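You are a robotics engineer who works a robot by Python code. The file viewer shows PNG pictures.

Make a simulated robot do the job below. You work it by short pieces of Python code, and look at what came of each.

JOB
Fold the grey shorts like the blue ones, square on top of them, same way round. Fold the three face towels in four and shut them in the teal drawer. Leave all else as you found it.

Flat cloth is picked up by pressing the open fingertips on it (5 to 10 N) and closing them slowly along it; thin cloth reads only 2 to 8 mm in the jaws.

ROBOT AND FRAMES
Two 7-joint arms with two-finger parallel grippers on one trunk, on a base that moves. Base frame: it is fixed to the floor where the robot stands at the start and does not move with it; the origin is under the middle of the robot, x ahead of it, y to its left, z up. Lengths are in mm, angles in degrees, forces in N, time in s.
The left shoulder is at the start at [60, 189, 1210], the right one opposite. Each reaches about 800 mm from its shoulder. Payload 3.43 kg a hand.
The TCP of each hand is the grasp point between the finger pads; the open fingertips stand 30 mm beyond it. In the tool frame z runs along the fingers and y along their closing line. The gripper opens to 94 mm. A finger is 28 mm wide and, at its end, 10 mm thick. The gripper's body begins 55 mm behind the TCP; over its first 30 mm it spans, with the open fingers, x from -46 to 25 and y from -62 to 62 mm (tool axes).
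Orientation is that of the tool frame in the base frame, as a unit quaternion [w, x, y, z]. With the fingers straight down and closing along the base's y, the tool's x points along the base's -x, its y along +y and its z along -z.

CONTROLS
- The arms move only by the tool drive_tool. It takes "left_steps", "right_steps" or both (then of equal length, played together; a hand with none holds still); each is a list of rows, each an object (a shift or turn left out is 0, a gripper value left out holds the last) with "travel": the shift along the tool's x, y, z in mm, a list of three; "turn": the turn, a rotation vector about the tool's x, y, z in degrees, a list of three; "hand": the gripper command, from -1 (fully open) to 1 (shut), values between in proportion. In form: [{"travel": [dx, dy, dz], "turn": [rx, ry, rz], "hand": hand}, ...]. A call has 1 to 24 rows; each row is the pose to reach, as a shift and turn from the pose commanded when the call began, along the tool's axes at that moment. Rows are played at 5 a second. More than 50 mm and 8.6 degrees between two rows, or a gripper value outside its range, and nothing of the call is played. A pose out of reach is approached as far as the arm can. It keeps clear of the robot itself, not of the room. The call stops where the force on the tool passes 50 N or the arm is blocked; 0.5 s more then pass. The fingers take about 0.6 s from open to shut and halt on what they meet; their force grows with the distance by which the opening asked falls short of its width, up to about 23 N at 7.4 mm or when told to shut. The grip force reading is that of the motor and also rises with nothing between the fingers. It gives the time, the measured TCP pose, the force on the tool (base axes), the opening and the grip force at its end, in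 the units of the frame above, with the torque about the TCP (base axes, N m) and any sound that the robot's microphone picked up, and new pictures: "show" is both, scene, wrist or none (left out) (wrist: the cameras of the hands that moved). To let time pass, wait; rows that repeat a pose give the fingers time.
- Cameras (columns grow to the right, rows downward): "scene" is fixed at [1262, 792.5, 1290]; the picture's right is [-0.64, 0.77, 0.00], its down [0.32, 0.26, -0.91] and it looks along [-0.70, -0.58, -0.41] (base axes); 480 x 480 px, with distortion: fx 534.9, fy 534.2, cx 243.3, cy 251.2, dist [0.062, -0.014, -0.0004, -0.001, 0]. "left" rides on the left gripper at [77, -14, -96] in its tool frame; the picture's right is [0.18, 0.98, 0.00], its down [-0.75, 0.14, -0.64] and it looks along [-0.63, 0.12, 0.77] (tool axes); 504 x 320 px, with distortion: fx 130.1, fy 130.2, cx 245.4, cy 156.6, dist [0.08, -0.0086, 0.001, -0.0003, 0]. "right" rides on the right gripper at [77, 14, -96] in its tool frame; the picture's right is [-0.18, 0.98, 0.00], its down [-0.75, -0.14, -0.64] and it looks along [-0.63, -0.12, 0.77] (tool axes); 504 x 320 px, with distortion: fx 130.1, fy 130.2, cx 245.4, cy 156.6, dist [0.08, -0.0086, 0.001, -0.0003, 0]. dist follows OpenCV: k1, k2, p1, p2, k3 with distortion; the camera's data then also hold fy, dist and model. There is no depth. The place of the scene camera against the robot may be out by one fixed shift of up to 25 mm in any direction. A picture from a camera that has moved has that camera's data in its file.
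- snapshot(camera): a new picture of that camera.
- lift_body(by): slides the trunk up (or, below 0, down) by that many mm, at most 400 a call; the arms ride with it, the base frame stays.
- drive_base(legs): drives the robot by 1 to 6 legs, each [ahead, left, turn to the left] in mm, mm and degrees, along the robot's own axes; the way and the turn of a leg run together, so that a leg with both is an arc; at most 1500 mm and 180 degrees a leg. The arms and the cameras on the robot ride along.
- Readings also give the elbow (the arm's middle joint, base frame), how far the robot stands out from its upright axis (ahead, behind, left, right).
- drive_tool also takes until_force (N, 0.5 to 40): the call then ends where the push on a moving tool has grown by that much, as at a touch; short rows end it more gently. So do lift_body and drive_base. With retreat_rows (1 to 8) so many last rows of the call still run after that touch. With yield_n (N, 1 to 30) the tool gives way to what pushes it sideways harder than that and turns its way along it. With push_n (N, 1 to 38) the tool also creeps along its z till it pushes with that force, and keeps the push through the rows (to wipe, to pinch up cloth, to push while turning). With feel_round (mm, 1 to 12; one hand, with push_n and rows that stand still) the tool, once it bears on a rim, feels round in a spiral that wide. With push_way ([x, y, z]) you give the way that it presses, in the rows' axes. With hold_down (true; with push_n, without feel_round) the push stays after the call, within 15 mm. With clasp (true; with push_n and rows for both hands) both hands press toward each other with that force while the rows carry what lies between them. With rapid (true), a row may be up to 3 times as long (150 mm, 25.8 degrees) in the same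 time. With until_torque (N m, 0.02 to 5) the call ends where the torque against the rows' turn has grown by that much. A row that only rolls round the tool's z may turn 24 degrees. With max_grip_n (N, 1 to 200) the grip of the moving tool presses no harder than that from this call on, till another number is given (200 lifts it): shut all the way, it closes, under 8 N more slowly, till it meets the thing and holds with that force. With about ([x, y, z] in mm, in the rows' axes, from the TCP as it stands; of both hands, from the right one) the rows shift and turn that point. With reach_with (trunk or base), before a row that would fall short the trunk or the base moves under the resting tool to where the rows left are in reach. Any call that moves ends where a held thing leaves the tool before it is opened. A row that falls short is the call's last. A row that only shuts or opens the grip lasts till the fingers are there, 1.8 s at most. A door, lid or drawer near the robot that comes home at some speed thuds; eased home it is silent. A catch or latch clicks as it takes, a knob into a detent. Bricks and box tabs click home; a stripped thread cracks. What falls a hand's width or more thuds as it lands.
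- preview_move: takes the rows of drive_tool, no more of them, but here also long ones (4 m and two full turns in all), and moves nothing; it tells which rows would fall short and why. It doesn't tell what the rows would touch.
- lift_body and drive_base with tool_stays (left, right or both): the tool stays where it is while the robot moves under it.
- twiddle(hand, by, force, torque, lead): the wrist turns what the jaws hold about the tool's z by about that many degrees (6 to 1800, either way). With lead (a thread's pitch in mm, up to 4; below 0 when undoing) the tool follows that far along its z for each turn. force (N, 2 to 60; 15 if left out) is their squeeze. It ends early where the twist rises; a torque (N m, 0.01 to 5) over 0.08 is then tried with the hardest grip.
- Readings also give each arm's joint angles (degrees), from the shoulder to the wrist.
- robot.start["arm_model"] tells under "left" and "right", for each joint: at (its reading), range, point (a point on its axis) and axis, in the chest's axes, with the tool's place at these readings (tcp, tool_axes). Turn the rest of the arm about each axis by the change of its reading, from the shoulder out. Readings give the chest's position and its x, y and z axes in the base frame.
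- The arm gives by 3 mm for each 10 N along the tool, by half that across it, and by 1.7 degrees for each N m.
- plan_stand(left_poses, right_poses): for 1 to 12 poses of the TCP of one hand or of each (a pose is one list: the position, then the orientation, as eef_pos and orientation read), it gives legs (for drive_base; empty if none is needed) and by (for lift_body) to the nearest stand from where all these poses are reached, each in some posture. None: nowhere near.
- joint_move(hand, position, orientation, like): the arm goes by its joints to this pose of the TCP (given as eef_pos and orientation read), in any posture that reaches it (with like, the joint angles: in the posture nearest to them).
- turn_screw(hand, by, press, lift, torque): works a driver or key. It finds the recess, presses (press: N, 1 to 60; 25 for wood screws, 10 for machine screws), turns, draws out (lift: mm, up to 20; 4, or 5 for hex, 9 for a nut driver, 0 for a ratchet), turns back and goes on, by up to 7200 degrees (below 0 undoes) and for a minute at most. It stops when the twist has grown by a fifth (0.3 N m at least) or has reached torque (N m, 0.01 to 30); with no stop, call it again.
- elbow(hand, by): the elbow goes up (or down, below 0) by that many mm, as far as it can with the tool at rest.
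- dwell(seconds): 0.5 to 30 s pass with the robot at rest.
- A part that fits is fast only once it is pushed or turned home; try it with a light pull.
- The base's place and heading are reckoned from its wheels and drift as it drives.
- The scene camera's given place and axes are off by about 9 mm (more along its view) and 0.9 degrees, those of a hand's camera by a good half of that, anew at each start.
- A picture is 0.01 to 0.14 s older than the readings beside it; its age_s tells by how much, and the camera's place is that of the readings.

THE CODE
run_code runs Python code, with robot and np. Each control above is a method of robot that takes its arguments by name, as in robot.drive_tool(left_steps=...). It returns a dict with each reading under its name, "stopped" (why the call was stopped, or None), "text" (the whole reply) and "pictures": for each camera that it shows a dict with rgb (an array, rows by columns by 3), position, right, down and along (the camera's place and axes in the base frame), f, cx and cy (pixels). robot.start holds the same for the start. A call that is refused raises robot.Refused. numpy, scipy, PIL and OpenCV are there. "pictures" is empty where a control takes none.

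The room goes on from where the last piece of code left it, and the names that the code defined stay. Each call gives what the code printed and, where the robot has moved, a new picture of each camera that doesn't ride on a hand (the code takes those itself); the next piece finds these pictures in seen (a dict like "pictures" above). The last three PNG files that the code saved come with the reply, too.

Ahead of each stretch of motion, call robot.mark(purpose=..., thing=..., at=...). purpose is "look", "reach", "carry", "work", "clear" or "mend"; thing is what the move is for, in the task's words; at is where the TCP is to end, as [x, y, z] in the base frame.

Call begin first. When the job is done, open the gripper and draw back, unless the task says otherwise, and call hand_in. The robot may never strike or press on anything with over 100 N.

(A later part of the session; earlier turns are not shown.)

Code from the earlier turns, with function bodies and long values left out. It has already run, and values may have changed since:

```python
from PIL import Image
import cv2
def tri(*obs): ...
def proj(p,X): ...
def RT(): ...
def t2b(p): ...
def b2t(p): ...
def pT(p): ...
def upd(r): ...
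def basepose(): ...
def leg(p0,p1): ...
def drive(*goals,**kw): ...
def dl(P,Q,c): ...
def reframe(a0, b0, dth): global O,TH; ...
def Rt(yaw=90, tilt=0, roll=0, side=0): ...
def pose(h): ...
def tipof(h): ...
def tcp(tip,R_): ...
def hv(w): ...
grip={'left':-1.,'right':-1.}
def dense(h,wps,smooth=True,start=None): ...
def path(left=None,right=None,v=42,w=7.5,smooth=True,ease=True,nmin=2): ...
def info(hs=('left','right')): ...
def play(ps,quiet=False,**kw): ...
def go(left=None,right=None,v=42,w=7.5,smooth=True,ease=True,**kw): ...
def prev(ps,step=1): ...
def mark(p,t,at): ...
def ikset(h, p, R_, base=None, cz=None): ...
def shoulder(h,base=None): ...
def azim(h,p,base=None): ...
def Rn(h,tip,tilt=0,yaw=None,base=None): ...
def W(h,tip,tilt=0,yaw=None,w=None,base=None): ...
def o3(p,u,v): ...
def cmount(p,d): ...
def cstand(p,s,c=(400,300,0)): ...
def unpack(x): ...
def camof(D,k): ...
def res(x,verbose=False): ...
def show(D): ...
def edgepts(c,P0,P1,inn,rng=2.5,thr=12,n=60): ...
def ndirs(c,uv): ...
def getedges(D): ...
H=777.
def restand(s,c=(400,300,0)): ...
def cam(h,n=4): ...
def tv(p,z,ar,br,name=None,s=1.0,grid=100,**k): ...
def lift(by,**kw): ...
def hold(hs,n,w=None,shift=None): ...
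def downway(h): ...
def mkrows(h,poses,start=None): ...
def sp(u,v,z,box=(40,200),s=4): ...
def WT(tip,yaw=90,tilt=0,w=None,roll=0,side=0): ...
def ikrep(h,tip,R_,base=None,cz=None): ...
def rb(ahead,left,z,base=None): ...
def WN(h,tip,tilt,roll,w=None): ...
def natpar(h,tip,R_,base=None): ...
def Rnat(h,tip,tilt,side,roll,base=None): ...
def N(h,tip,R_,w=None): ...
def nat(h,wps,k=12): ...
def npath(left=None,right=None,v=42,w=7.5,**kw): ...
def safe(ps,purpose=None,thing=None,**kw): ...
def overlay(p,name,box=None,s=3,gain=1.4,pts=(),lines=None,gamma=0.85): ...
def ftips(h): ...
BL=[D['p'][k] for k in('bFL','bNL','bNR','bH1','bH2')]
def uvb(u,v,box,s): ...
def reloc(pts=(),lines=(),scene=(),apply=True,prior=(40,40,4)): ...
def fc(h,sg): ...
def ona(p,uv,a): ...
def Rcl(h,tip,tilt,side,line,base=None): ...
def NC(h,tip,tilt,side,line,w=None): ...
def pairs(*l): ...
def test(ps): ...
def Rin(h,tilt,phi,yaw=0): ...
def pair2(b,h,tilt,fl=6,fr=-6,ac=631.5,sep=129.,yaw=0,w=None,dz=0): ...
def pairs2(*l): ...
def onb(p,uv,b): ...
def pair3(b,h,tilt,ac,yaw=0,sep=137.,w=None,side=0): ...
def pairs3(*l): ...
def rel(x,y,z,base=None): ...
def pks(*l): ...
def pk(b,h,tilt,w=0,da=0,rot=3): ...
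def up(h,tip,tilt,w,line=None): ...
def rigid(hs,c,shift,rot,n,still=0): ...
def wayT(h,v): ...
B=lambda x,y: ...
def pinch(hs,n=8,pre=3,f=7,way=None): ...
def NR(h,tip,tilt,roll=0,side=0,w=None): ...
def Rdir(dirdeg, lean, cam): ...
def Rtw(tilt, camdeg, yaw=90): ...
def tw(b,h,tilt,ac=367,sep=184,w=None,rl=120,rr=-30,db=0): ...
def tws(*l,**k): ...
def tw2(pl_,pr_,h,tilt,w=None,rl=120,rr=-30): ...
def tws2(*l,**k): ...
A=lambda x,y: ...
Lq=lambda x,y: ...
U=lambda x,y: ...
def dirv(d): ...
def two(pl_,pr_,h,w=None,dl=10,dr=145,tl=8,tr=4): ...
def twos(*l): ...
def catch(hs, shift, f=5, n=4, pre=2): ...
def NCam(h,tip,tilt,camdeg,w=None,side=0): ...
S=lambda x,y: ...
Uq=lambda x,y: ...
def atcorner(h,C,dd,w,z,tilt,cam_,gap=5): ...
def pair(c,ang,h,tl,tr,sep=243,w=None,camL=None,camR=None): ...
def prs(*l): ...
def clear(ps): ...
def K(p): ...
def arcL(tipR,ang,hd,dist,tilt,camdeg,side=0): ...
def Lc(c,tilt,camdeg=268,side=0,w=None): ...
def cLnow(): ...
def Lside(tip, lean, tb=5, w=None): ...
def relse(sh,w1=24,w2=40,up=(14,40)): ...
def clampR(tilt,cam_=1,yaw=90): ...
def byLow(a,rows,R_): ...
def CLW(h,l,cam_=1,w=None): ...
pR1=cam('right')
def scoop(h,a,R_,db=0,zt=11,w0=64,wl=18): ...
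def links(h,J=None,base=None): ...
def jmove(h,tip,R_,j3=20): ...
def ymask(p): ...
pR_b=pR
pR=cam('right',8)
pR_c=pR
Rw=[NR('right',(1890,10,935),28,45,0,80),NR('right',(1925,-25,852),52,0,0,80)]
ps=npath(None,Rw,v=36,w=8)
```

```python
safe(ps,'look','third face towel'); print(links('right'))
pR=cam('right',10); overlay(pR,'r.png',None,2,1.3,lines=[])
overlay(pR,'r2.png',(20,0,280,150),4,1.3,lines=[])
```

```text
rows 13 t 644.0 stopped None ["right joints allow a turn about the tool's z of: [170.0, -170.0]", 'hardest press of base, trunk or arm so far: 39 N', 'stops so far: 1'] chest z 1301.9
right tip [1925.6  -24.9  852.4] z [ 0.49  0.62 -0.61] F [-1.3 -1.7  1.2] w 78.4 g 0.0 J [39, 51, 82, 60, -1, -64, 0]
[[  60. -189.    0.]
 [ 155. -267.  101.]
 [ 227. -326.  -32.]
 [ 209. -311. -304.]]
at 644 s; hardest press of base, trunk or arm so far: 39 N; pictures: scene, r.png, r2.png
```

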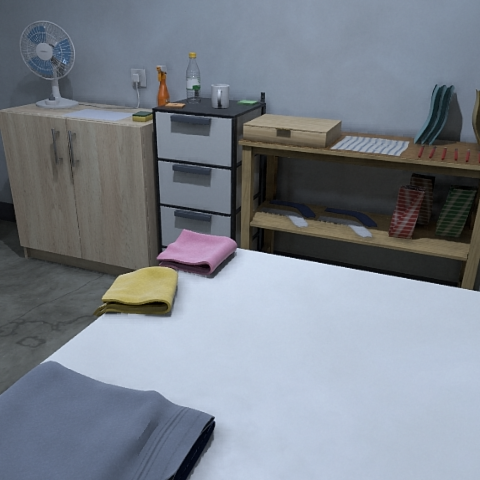

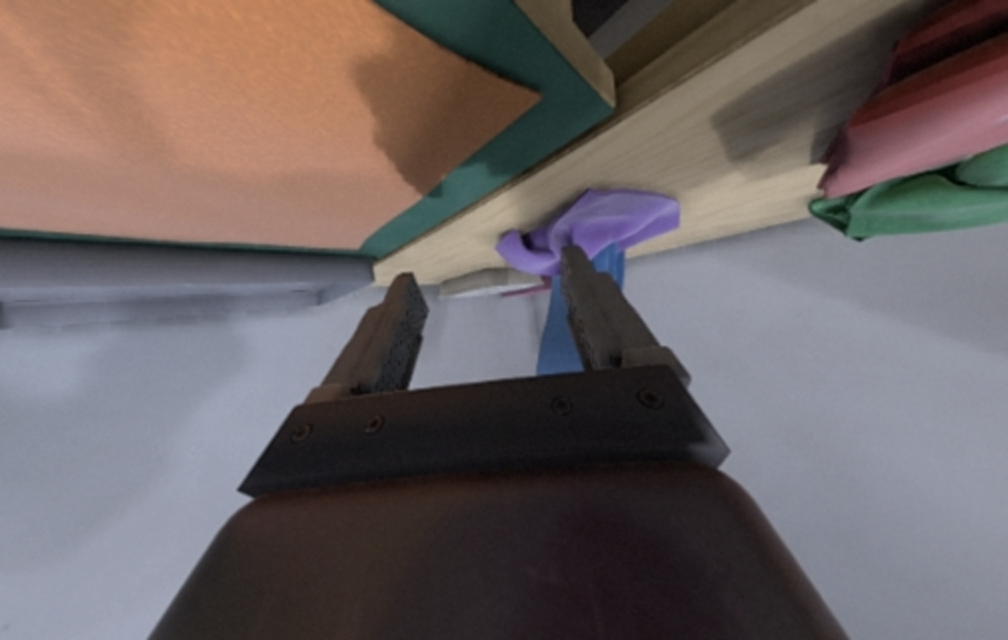

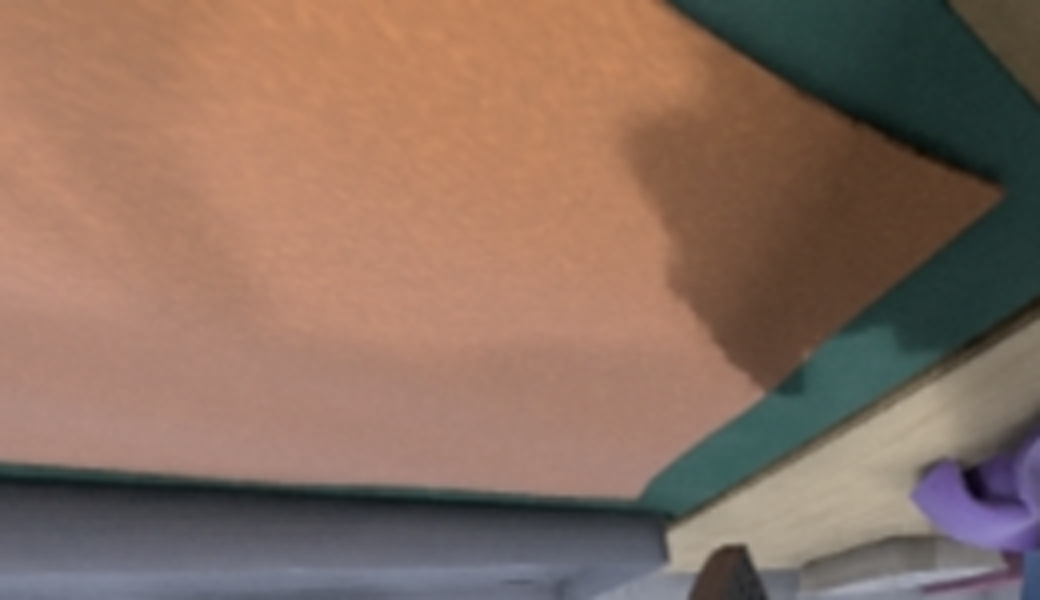

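```python
overlay(pR,'r.png',(170,0,290,75),8,1.9,lines=[]); overlay(pR,'r2.png',(235,80,355,150),8,1.6,lines=[])
print(pR['position'])
tv(pR,H+3,(1850,2000),(-200,0),'t.png',4.5,50,gain=1.4)
```

```text
[1820.88634373 -130.18442677  869.71349306]
at 644 s; hardest press of base, trunk or arm so far: 39 N; pictures: r.png, r2.png, t.png
```

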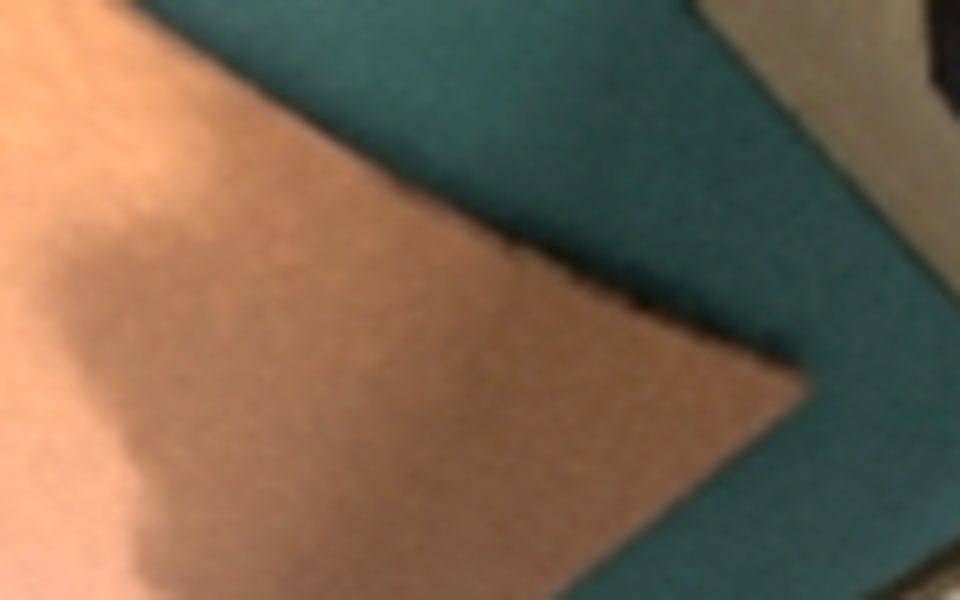

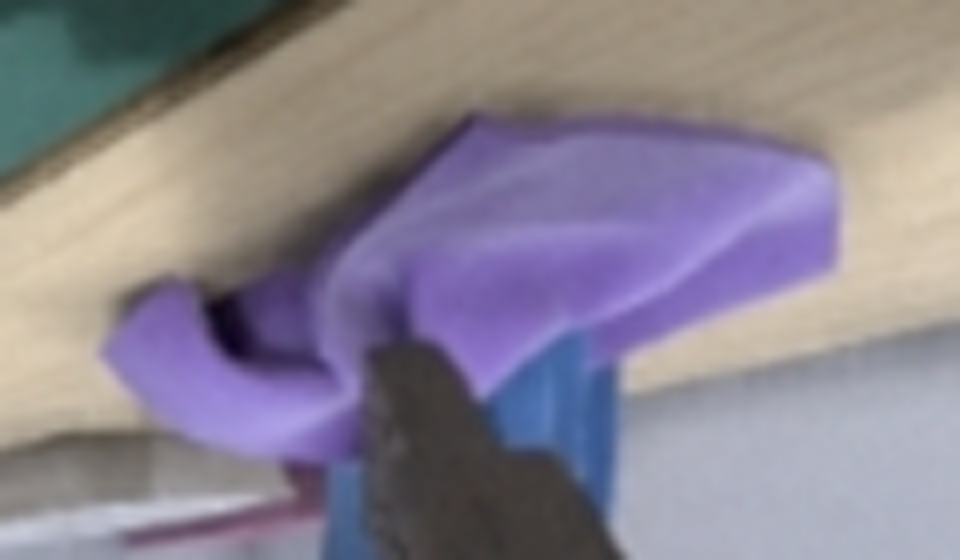

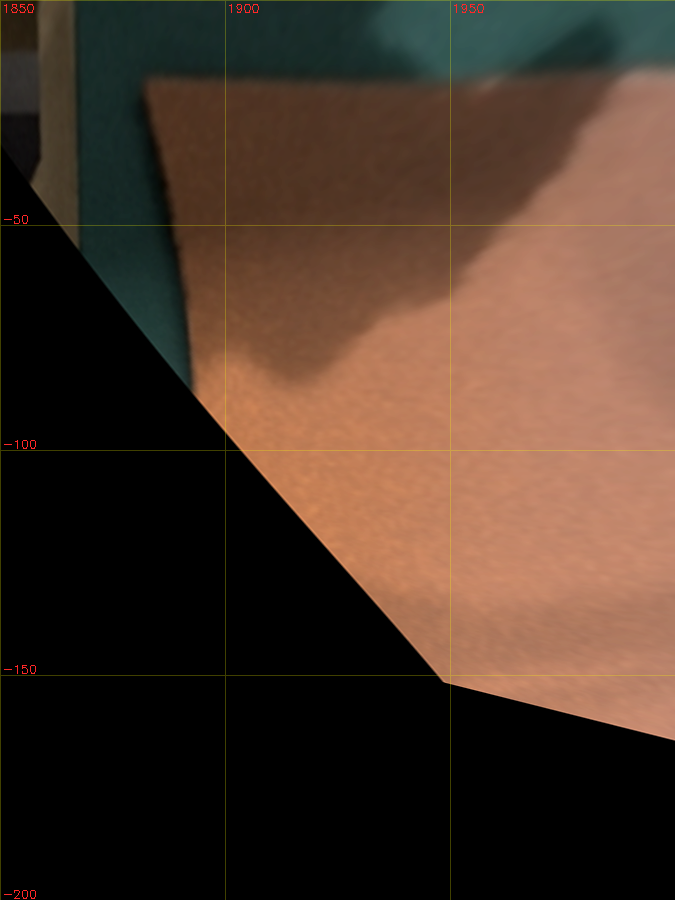

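```python
from scipy.ndimage import gaussian_filter as gf
def tex(p,box):
    g=np.asarray(p['rgb']).astype(float)[box[1]:box[3],box[0]:box[2]].mean(2); r=(g-gf(g,3))/gf(g,3); return r
t1=tex(pR,(90,0,170,60)); t2=tex(pR1,(165,100,245,160))
im=np.hstack([np.clip(128+t*1500,0,255) for t in (t1,t2)]).astype(np.uint8)
Image.fromarray(cv2.resize(im,None,fx=6,fy=6,interpolation=cv2.INTER_CUBIC)).save('t.png')
overlay(pR1,'r.png',(165,85,285,160),8,1.5,lines=[])
```

```text
at 644 s; hardest press of base, trunk or arm so far: 39 N; pictures: t.png, r.png
```

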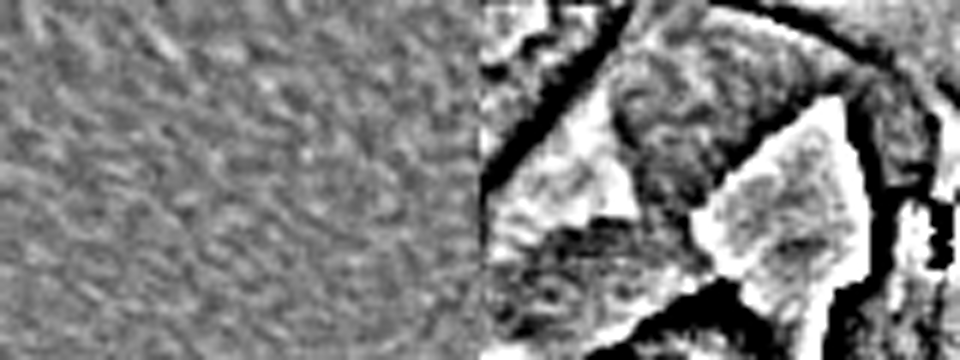

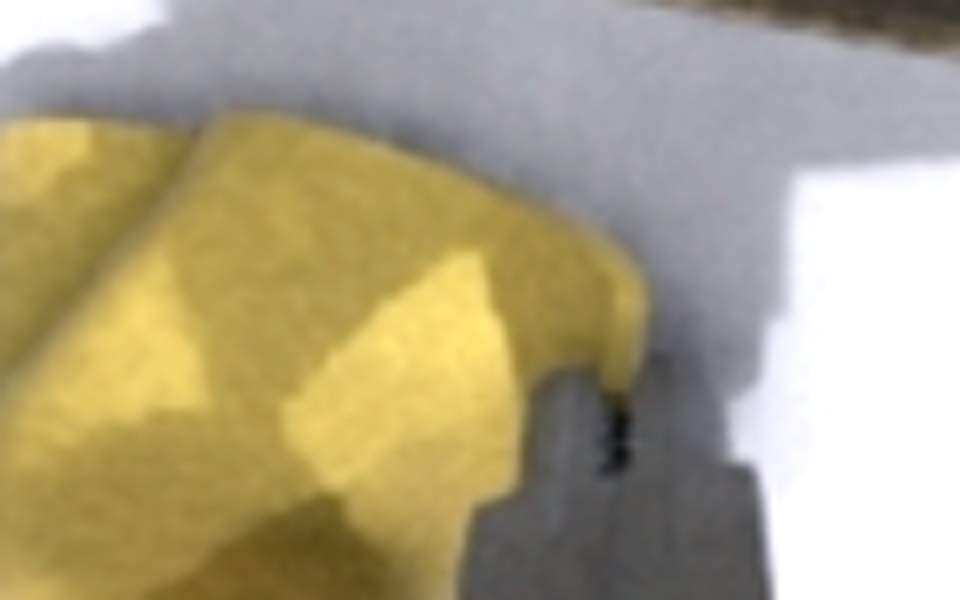

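```python
C=np.array([1912,96,H+2.])
wp=atcorner('right',C,66,46,H+105,7,-1,6); Rg=Rnat('right',wp[0],*wp[1:4])
o=ikset('right',tcp(wp[0],Rg),Rg); J=o[np.argmin(abs(o[:,2]-15))]; print(J.round(),wp)
like=[J[0],J[1],J[2],J[3],0,J[5] if abs(J[4])<90 else -J[5],wp[3]]
x,y,z,w=(RT()*Rg).as_quat(); mark('reach','purple face towel',tcp(wp[0],Rg))
r=upd(robot.joint_move(hand='right',position=[float(v) for v in t2b(tcp(wp[0],Rg))],orientation=[w,x,y,z],like=[float(v) for v in like])); print(np.round(like),r['stopped']); info(['right'])
pR=cam('right'); overlay(pR,'r.png',None,2,1.3,lines=[],pts=[C]); tv(pR,H+4,(1830,2110),(30,350),'t.png',3,50,gain=1.4)
```

```text
[ 28.  69.  15.  70.  -0.  19. -94.] (array([1918.91452293,  111.53027278,  882.        ]), np.float64(7.000000000000005), np.float64(7.951386703658792e-16), np.float64(-93.96587512190982), 46)
[ 28.  69.  15.  70.   0.  19. -94.] None
right tip [1919.   111.6  882.1] z [ 0.06  0.11 -0.99] F [-0.8  0.1  0.1] w 78.4 g 0.0 J [28, 66, 21, 66, 0, 20, -94]
at 646 s; hardest press of base, trunk or arm so far: 39 N; pictures: scene, r.png, t.png
```

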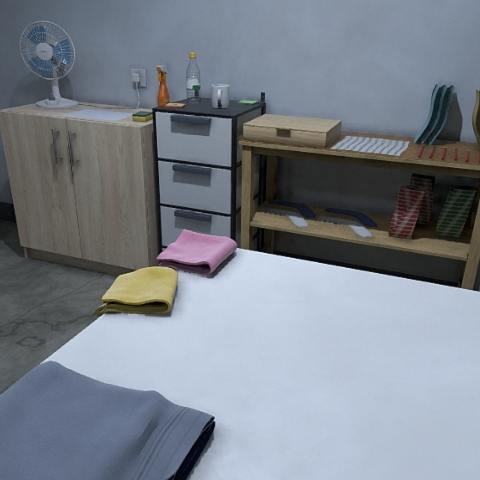

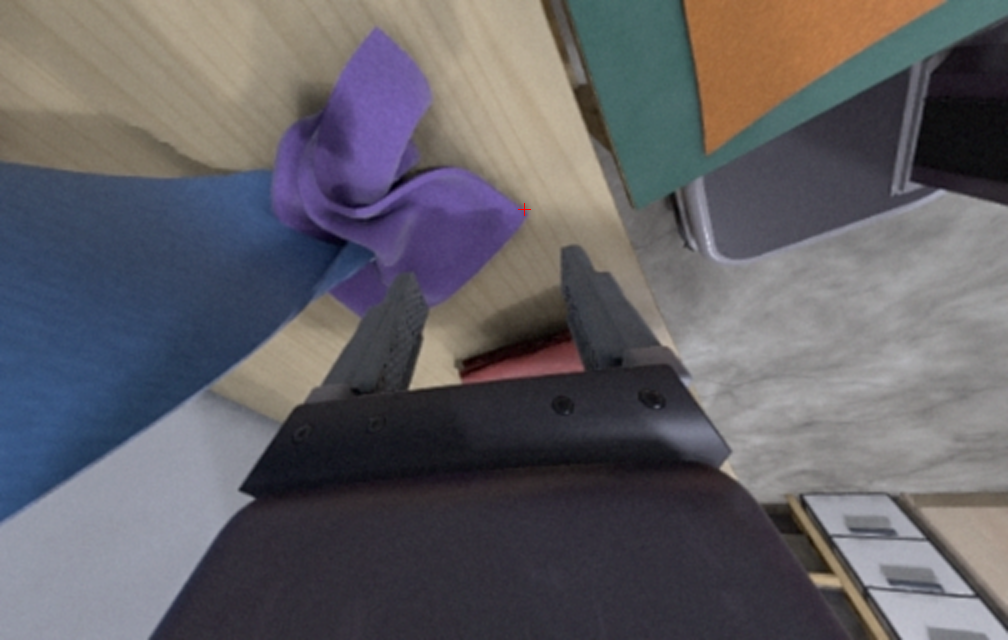

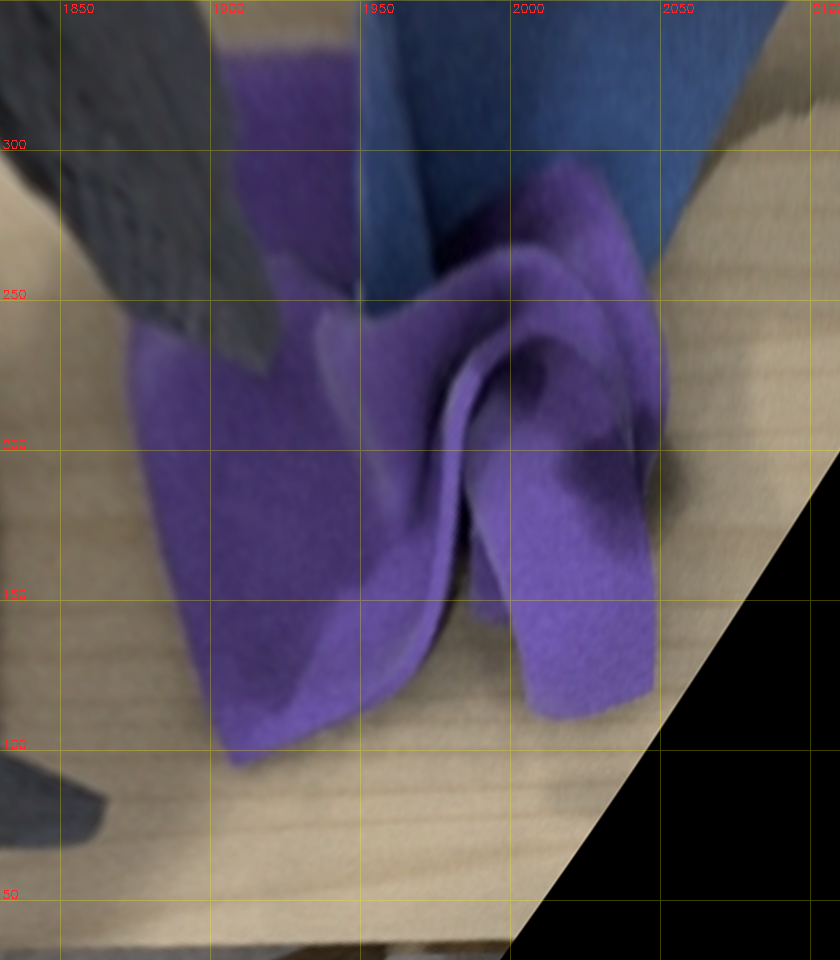

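```python
print(tri((pR,*uvb(526,216,(0,0),2)),(pR_c,*uvb(537,206,(0,0),2)),(pR_b,*uvb(351,194,(0,0),2))))
print(tri((pR,*uvb(456,168,(0,0),2)),(pR_c,*uvb(596,228,(0,0),2))))
C=np.array([1909,95,H+2.])
ps=npath(None,[atcorner('right',C,70,46,H+34,7,-1,9)],v=30,w=8); play(ps)
pR1=cam('right'); overlay(pR1,'r.png',(170,60,320,200),6,1.3,lines=[]); tv(pR1,H+4,(1860,2000),(50,190),'t.png',5,20,gain=1.4)
```

```text
(array([1910. ,   94.9,  790.1]), [0.5, 2.1, 1.7])
(array([1969.5,  122.8,  812.7]), [7.4, 7.4])
rows 4 t 647.4 stopped None ["right joints allow a turn about the tool's z of: [270.0, -70.0]", 'hardest press of base, trunk or arm so far: 39 N', 'stops so far: 1'] chest z 1304.3
right tip [1913.4  107.5  810.7] z [ 0.06  0.11 -0.99] F [-0.3  0.1  0.3] w 46.4 g 0.0 J [28, 81, 16, 59, -1, 17, -96]
at 647 s; hardest press of base, trunk or arm so far: 39 N; pictures: scene, r.png, t.png
```

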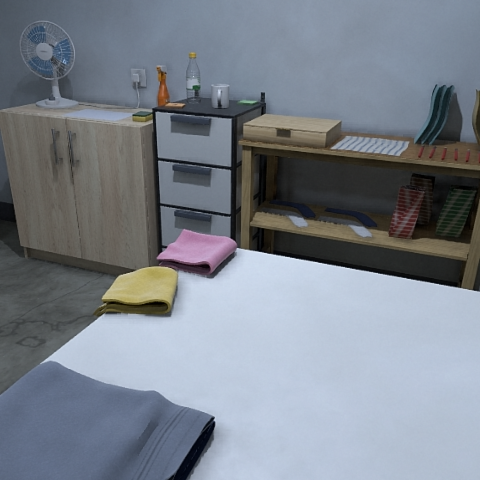

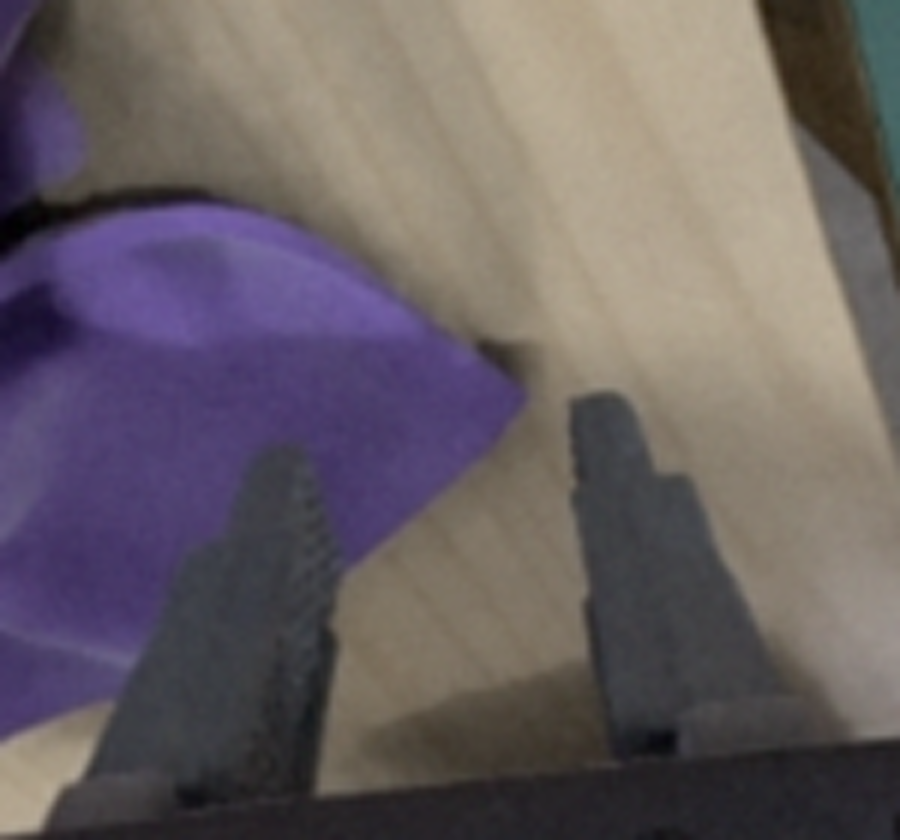

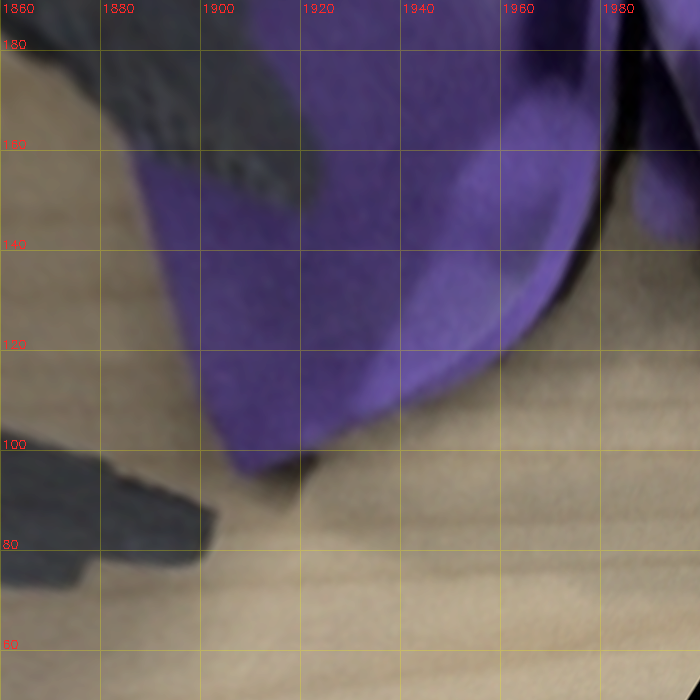

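```python
C=np.array([1910,94,H+2.])
ps=npath(None,[atcorner('right',C,70,46,H+0,7,-1,9)],v=9,w=8,ease=False); r=play(ps,until_force=3.5)
pR1=cam('right'); overlay(pR1,'r.png',(170,80,320,200),6,1.4,lines=[])
```

```text
rows 4 t 649.4 stopped stopped in row 4 (right hand): the force on the tool changed by as much as was asked; the commanded pose now lies on the row's line, as far along as the tool got ["right joints allow a turn about the tool's z of: [270.0, -70.0]", 'hardest press of base, trunk or arm so far: 39 N', 'stops so far: 1', "stopped in row 4 (right hand): the force on the tool changed by as much as was asked; the commanded pose now lies on the row's line, as far along as the tool got"] chest z 1304.2
right tip [1914.3  107.5  783. ] z [ 0.05  0.1  -0.99] F [-0.4 -0.7  1.7] w 46.5 g 0.3 J [28, 87, 14, 54, 0, 18, -98]
at 649 s; hardest press of base, trunk or arm so far: 39 N; pictures: scene, r.png
```

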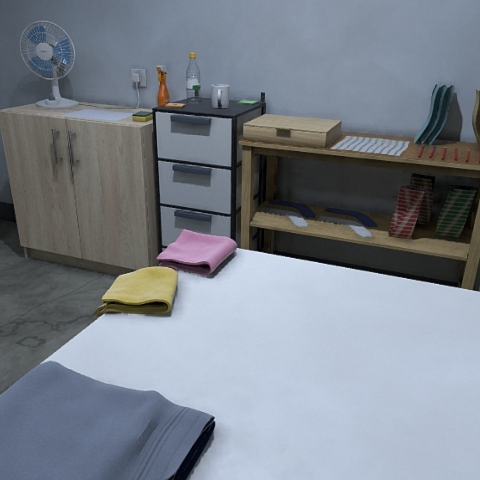

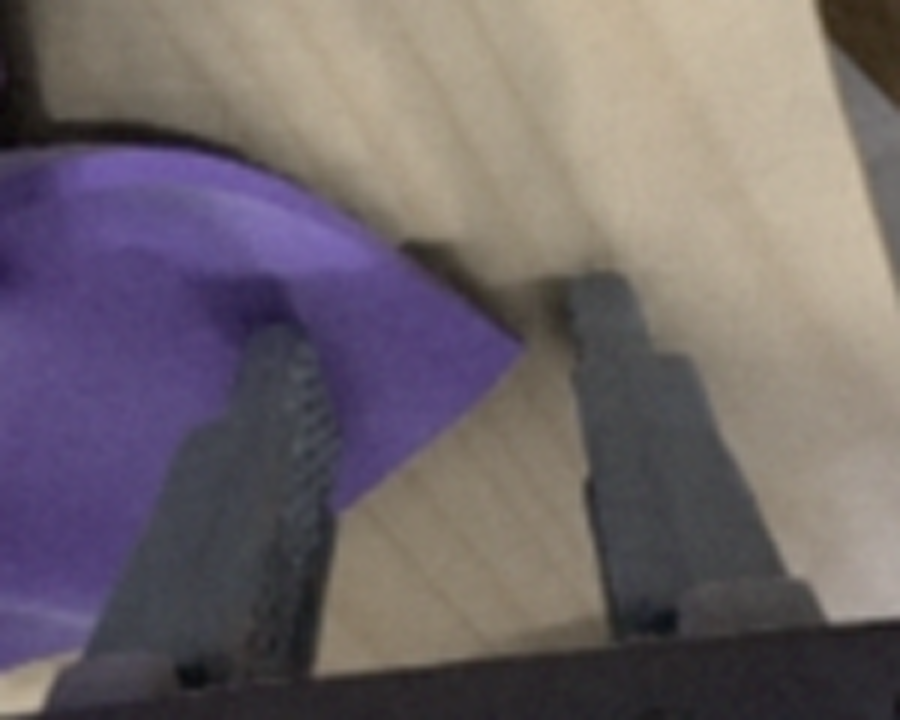

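```python
r=catch(['right'],{'right':dirv(70)*5},f=4.5,pre=3)
pR1=cam('right'); overlay(pR1,'r.png',(170,80,320,200),6,1.4,lines=[])
```

```text
rows 8 t 661.4 stopped None ["right joints allow a turn about the tool's z of: [270.0, -70.0]", 'hardest press of base, trunk or arm so far: 39 N', 'stops so far: 1'] chest z 1304.2
right tip [1918.6  113.6  781.8] z [ 0.06  0.11 -0.99] F [ 0.6 -0.2  4.9] w 6.3 g 3.9 J [28, 89, 13, 51, 0, 20, -98]
at 661 s; hardest press of base, trunk or arm so far: 39 N; pictures: scene, r.png
```

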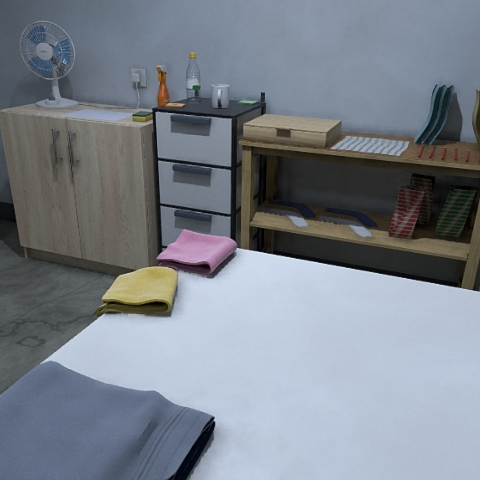

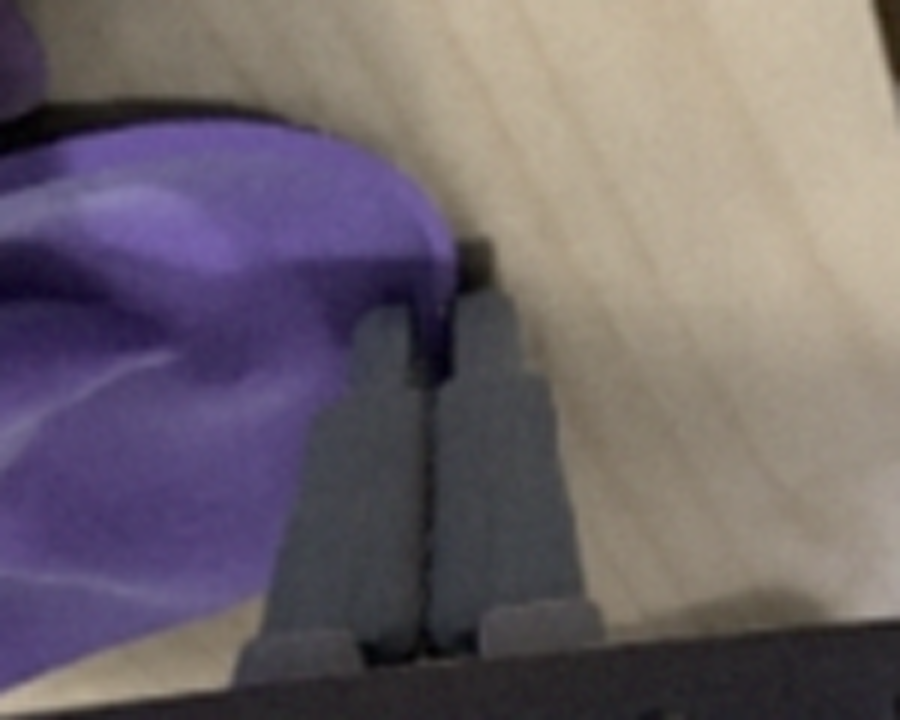

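```python
r=upd(robot.drive_tool(right_steps=[{'hand':hv(14),'travel':[0,0,-1.0]},{'hand':1.0,'travel':[0,0,-1.0]}])); grip['right']=1.0; info(['right'])
pR1=cam('right'); overlay(pR1,'r.png',(170,80,320,200),6,1.4,lines=[])
```

```text
right tip [1918.7  112.4  782.2] z [ 0.06  0.11 -0.99] F [0.1 0.8 2.5] w 3.9 g 22.8 J [28, 88, 13, 52, 1, 19, -99]
at 662 s; hardest press of base, trunk or arm so far: 39 N; pictures: scene, r.png
```

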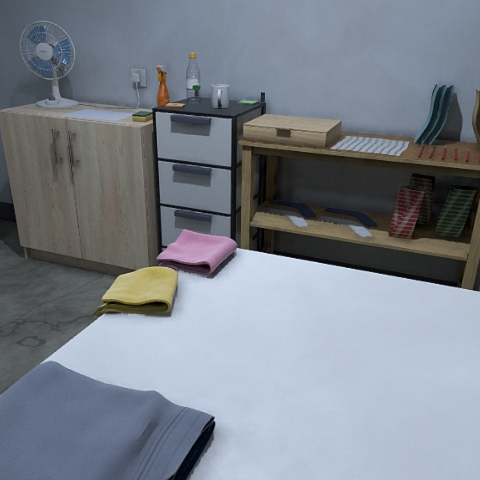

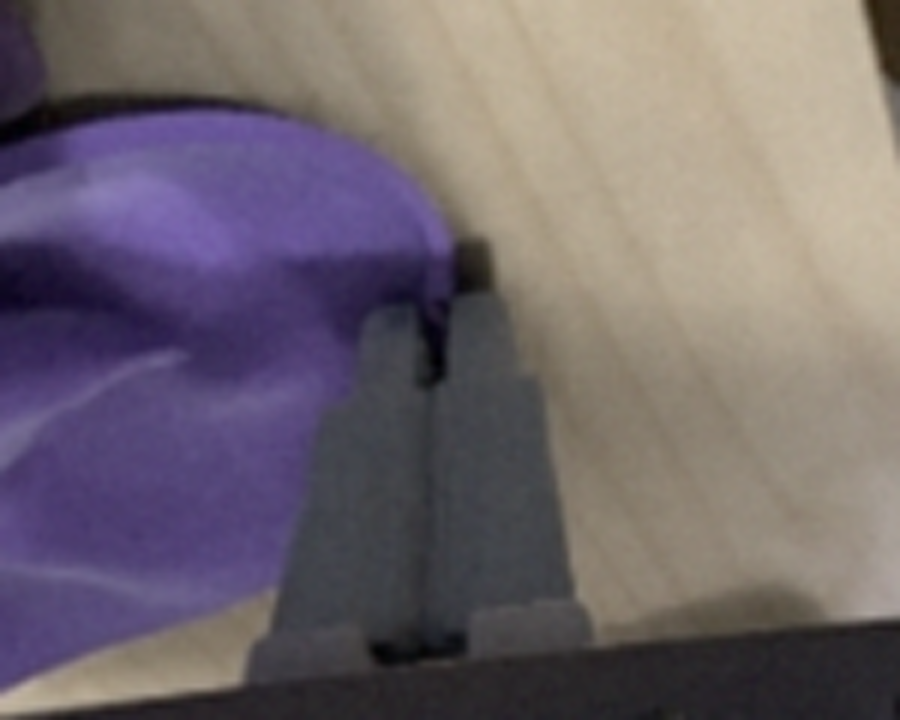

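```python
ps=npath(None,[NCam('right',(1912,104,860),9,338),NCam('right',(1895,85,980),14,335)],v=30,w=8)
safe(ps,'carry','purple face towel',until_force=3)
pR2=cam('right'); overlay(pR2,'r.png',None,2,1.3,lines=[]); tv(pR2,H+4,(1830,2110),(30,350),'t.png',3,50,gain=1.4)
```

```text
rows 8 t 670.6 stopped None ["right joints allow a turn about the tool's z of: [260.0, -80.0]", 'hardest press of base, trunk or arm so far: 39 N', 'stops so far: 1'] chest z 1304.2
right tip [1894.9   84.8  979.1] z [ 0.11  0.21 -0.97] F [-0.5 -0.1 -0.3] w 3.8 g 23.1 J [27, 43, 25, 91, 1, 7, -93]
at 671 s; hardest press of base, trunk or arm so far: 39 N; pictures: scene, r.png, t.png
```

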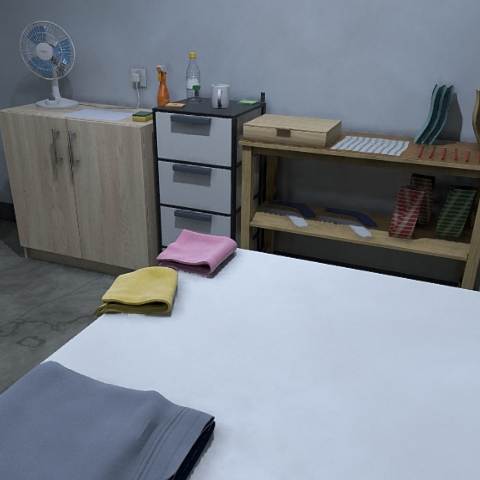

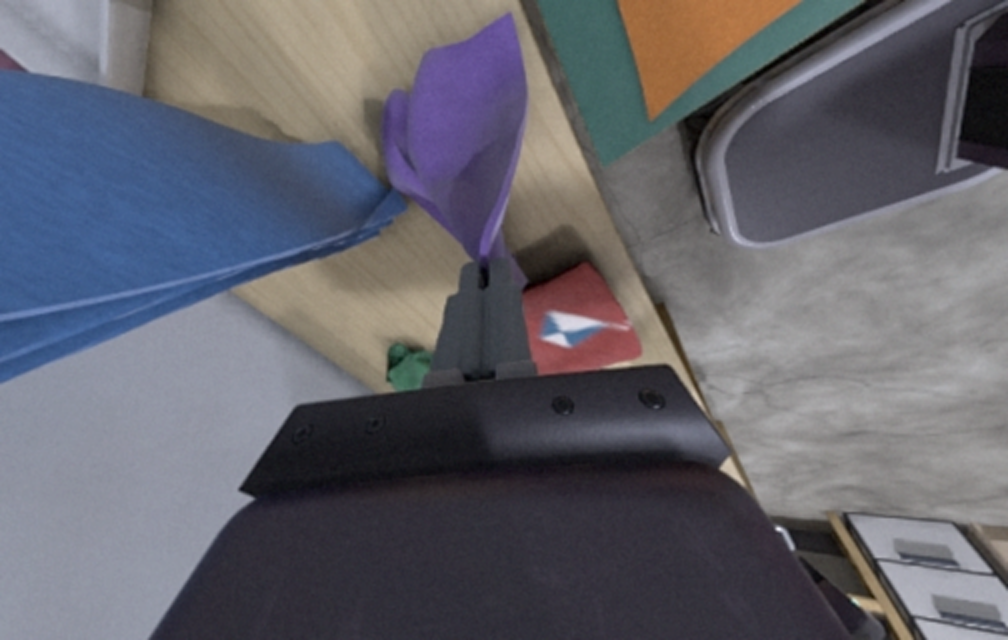

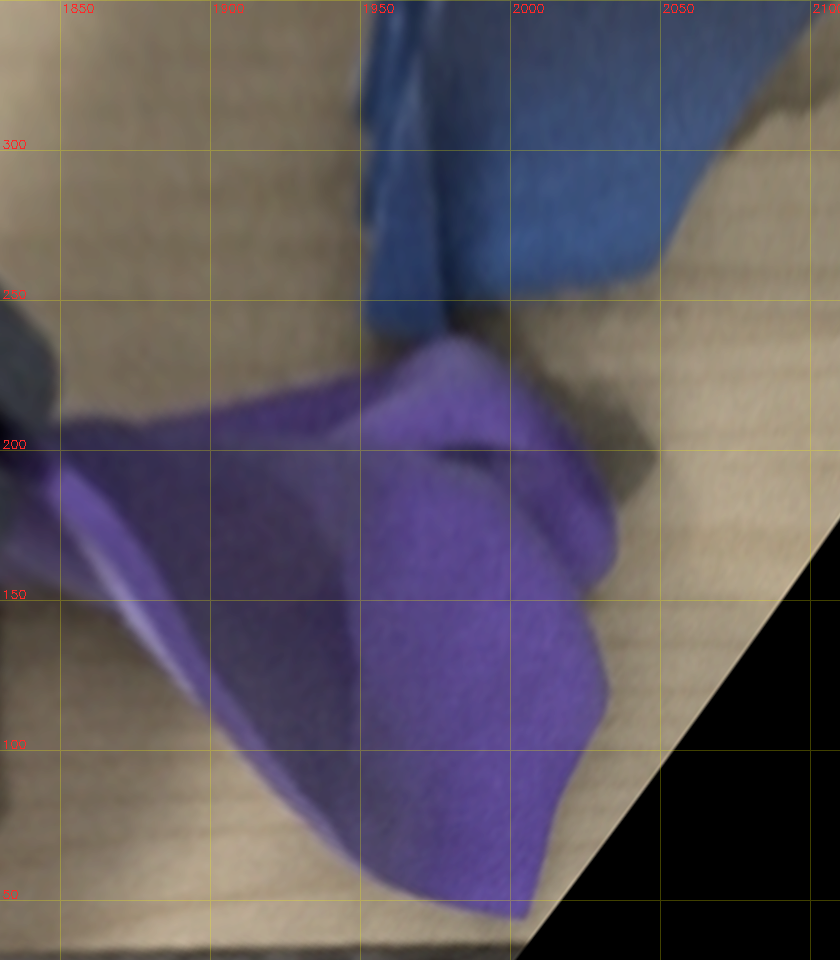

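```python
print(natpar('left',tipof('left'),pose('left')[1]))
Rw=[NCam('right',(1885,100,1090),32,310),NCam('right',(1860,125,1200),50,275),NCam('right',(1700,175,1236),56,275),NCam('right',(1505,200,1236),56,288)]
Lw=[NR('left',(1358,65,905),37,65,-2,44),NR('left',(1363,55,908),39,42,-6,44),NR('left',(1370,45,912),41,20,-9,44),NR('left',(1375,35,915),42,0,-10,44)]
ps=npath(Lw,Rw,v=38,w=8); print(len(ps['left']),round(clear(ps)),test(ps))
safe(ps,'carry','purple face towel'); print(links('right'))
pL=cam('left'); pR=cam('right'); overlay(pL,'l.png',None,2,1.3,lines=[])
```

```text
(np.float64(33.200608550503965), np.float64(11.966361992571036), np.float64(72.38551785133981))
19 373 every row is in reach
rows 19 t 675.8 stopped None ["left joints allow a turn about the tool's z of: [170.0, -170.0]", "right joints allow a turn about the tool's z of: [170.0, -170.0]", 'hardest press of base, trunk or arm so far: 39 N', 'stops so far: 1'] chest z 1304.3
left tip [1374.5   35.1  914.8] z [ 0.29  0.62 -0.73] F [-0.3  0.1  1. ] w 43.7 g 0.0 J [1, 52, 44, 106, -20, -63, 0]
right tip [1505.7  201.7 1235.7] z [-0.27  0.78 -0.56] F [-1.7 -1.  -0.1] w 3.6 g 22.3 J [-19, 13, 26, 102, 2, -18, 1]
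[[  60. -189.    0.]
 [  93. -177.  155.]
 [ 214. -135.  256.]
 [ 397.  -72.   64.]]
at 676 s; hardest press of base, trunk or arm so far: 39 N; pictures: scene, l.png
```

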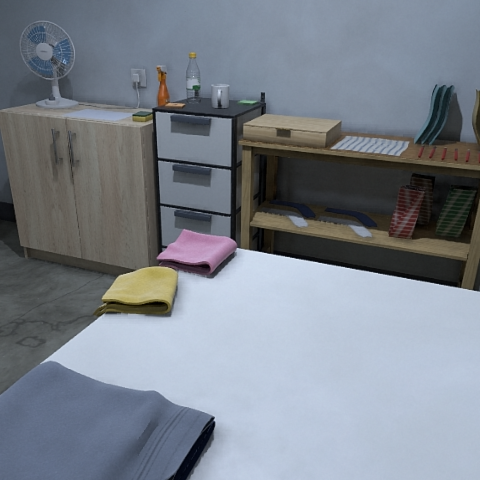

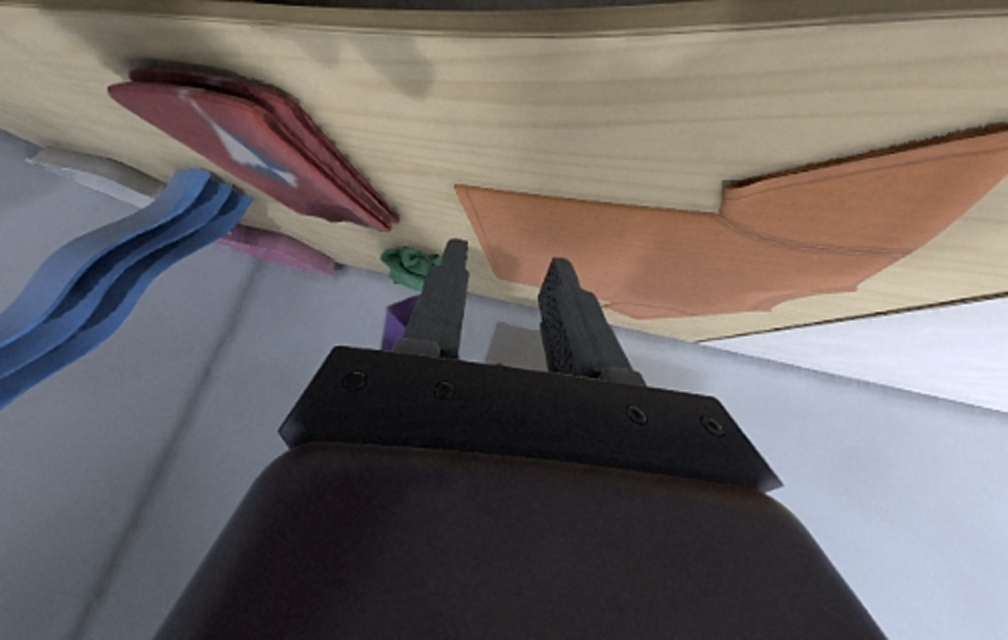

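```python
mark('carry','purple face towel',(470,214,1236))
drive((465,-371,90)); info()
pS=cam('scene'); pL=cam('left'); pR=cam('right')
overlay(pS,'s.png',(20,10,300,380),3,1.4,lines=[],pts=ftips('left')+ftips('right')); overlay(pL,'l.png',None,2,1.2)
```

```text
legs [[ 1.5900e+01  1.0353e+03 -5.0000e-01]] stopped None base [ 464.9 -367.8   90.1]
left tip [342.3  45.6 915. ] z [ 0.29  0.61 -0.73] F [-0.1 -0.1  0.8] w 43.7 g 0.1 J [1, 52, 44, 106, -20, -63, 0]
right tip [ 475.4  211.2 1235.7] z [-0.26  0.78 -0.56] F [-1.7 -0.6 -0.2] w 3.6 g 23.4 J [-19, 13, 26, 102, 2, -18, 1]
at 683 s; hardest press of base, trunk or arm so far: 39 N; pictures: scene, s.png, l.png
```

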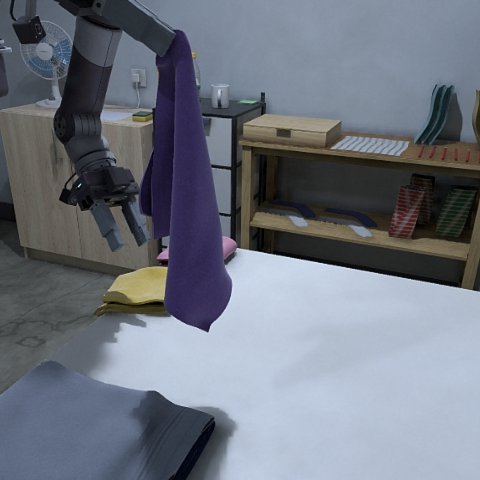

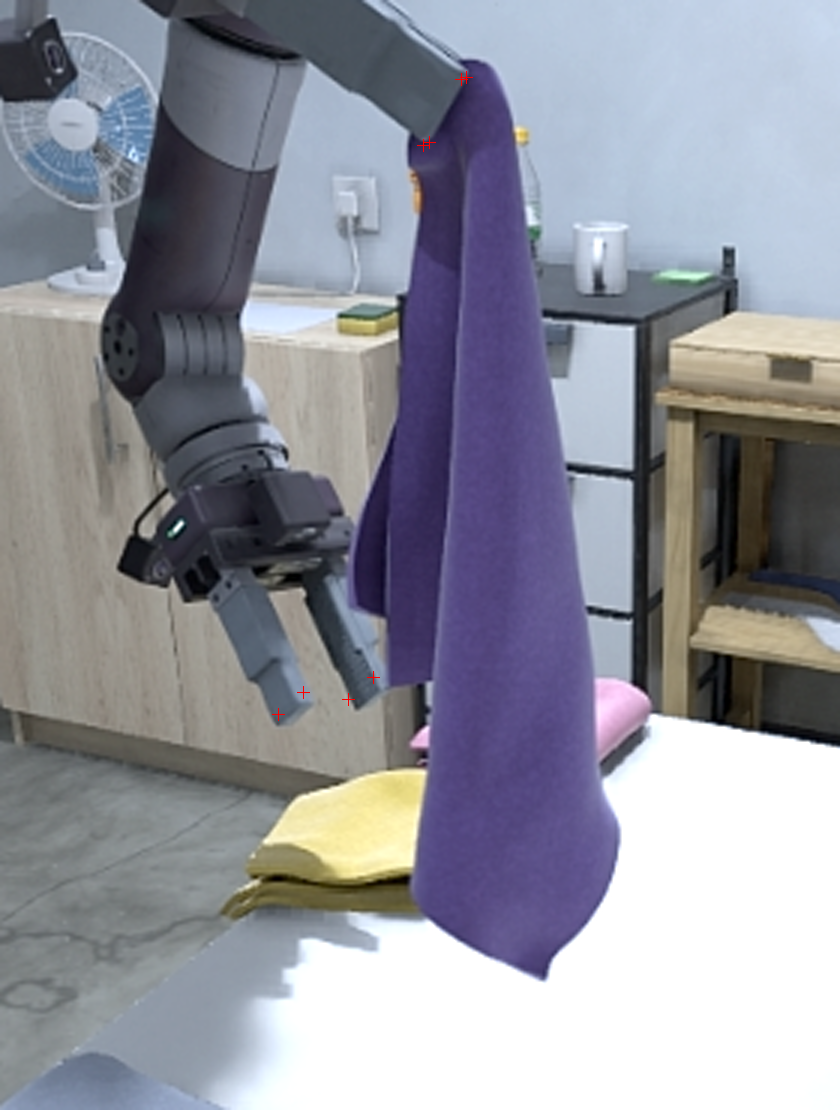

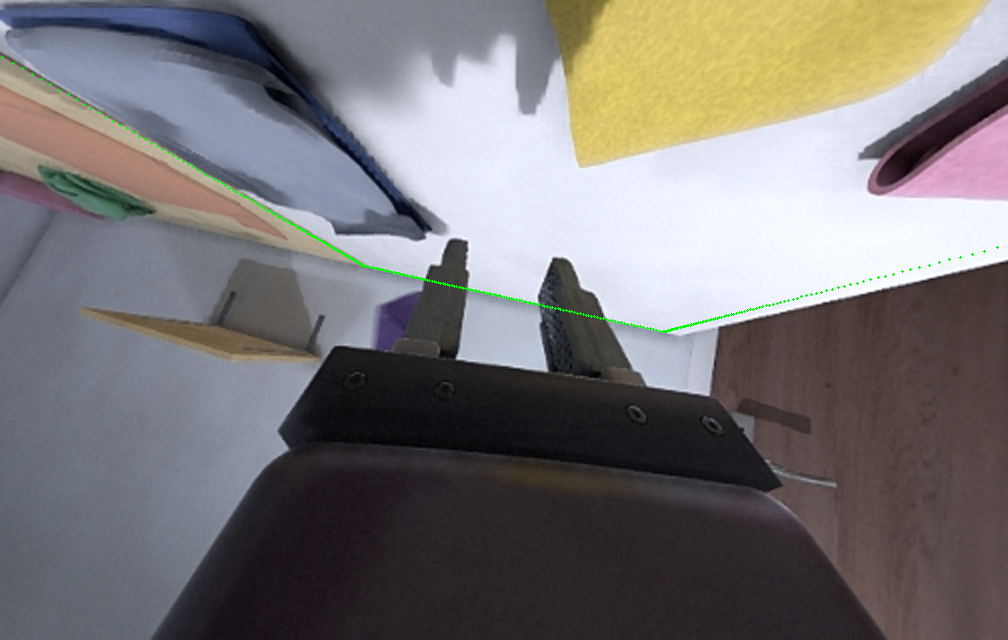

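```python
pS=cam('scene',6); pL=cam('left',6)
g=np.asarray(pL['rgb']).astype(float).mean(2)
def edgept(P,Q,ts,half=9):
    out=[]
    for t in ts:
        X=np.array(P,float)+(np.array(Q,float)-P)*t; u0=proj(pL,X); u1=proj(pL,X+(np.array(Q,float)-P)*0.01); d=(u1-u0)/np.linalg.norm(u1-u0); n=np.array([-d[1],d[0]])
        s=np.arange(-half,half+.01,0.25); pts=u0+s[:,None]*n
        if pts.min()<1 or pts[:,0].max()>502 or pts[:,1].max()>318: continue
        from scipy.ndimage import map_coordinates as mc
        v=mc(g,[pts[:,1],pts[:,0]],order=1); k=np.argmax(abs(np.gradient(gf(v,2)))); out.append((pts[k],s[k]))
    return out
E1=edgept((0,0,H),(0,703,H),np.linspace(0.35,0.85,8)); E3=edgept((963,0,H),(963,703,H),np.linspace(0.2,0.3,3),5)+edgept((963,0,H),(963,703,H),np.linspace(0.7,0.95,4),5)
print([round(s,1) for p,s in E1],[round(s,1) for p,s in E3])
bS=(90,190,170,255); overlay(pS,'s.png',bS,11,1.4,lines=[],pts=ftips('left')); overlay(pS,'s2.png',(140,10,200,70),11,1.4,lines=[],pts=ftips('right'))
overlay(pL,'l.png',(0,0,250,150),4,1.2,pts=[np.array(x,float) if len(x)==3 else np.r_[x,H+5] for x in (BL if not isinstance(BL,dict) else BL.values())])
print(BL)
```

```text
[np.float64(-5.8), np.float64(-5.5), np.float64(-5.2), np.float64(-4.5), np.float64(-4.5), np.float64(-4.5), np.float64(-4.0), np.float64(-4.0)] [np.float64(-1.5), np.float64(0.0), np.float64(-1.2), np.float64(-1.2), np.float64(-1.2), np.float64(-1.2), np.float64(-1.2)]
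[array([544.72524953, 302.08034374, 784.26655282]), array([553.52582757,  37.06456873, 790.86361098]), array([825.84104964,  36.2619404 , 787.9433856 ]), array([832.7982859 , 232.56898772, 787.00739977]), array([853.85191984, 219.59945501, 781.50775929])]
at 686 s; hardest press of base, trunk or arm so far: 39 N; pictures: s.png, s2.png, l.png
```

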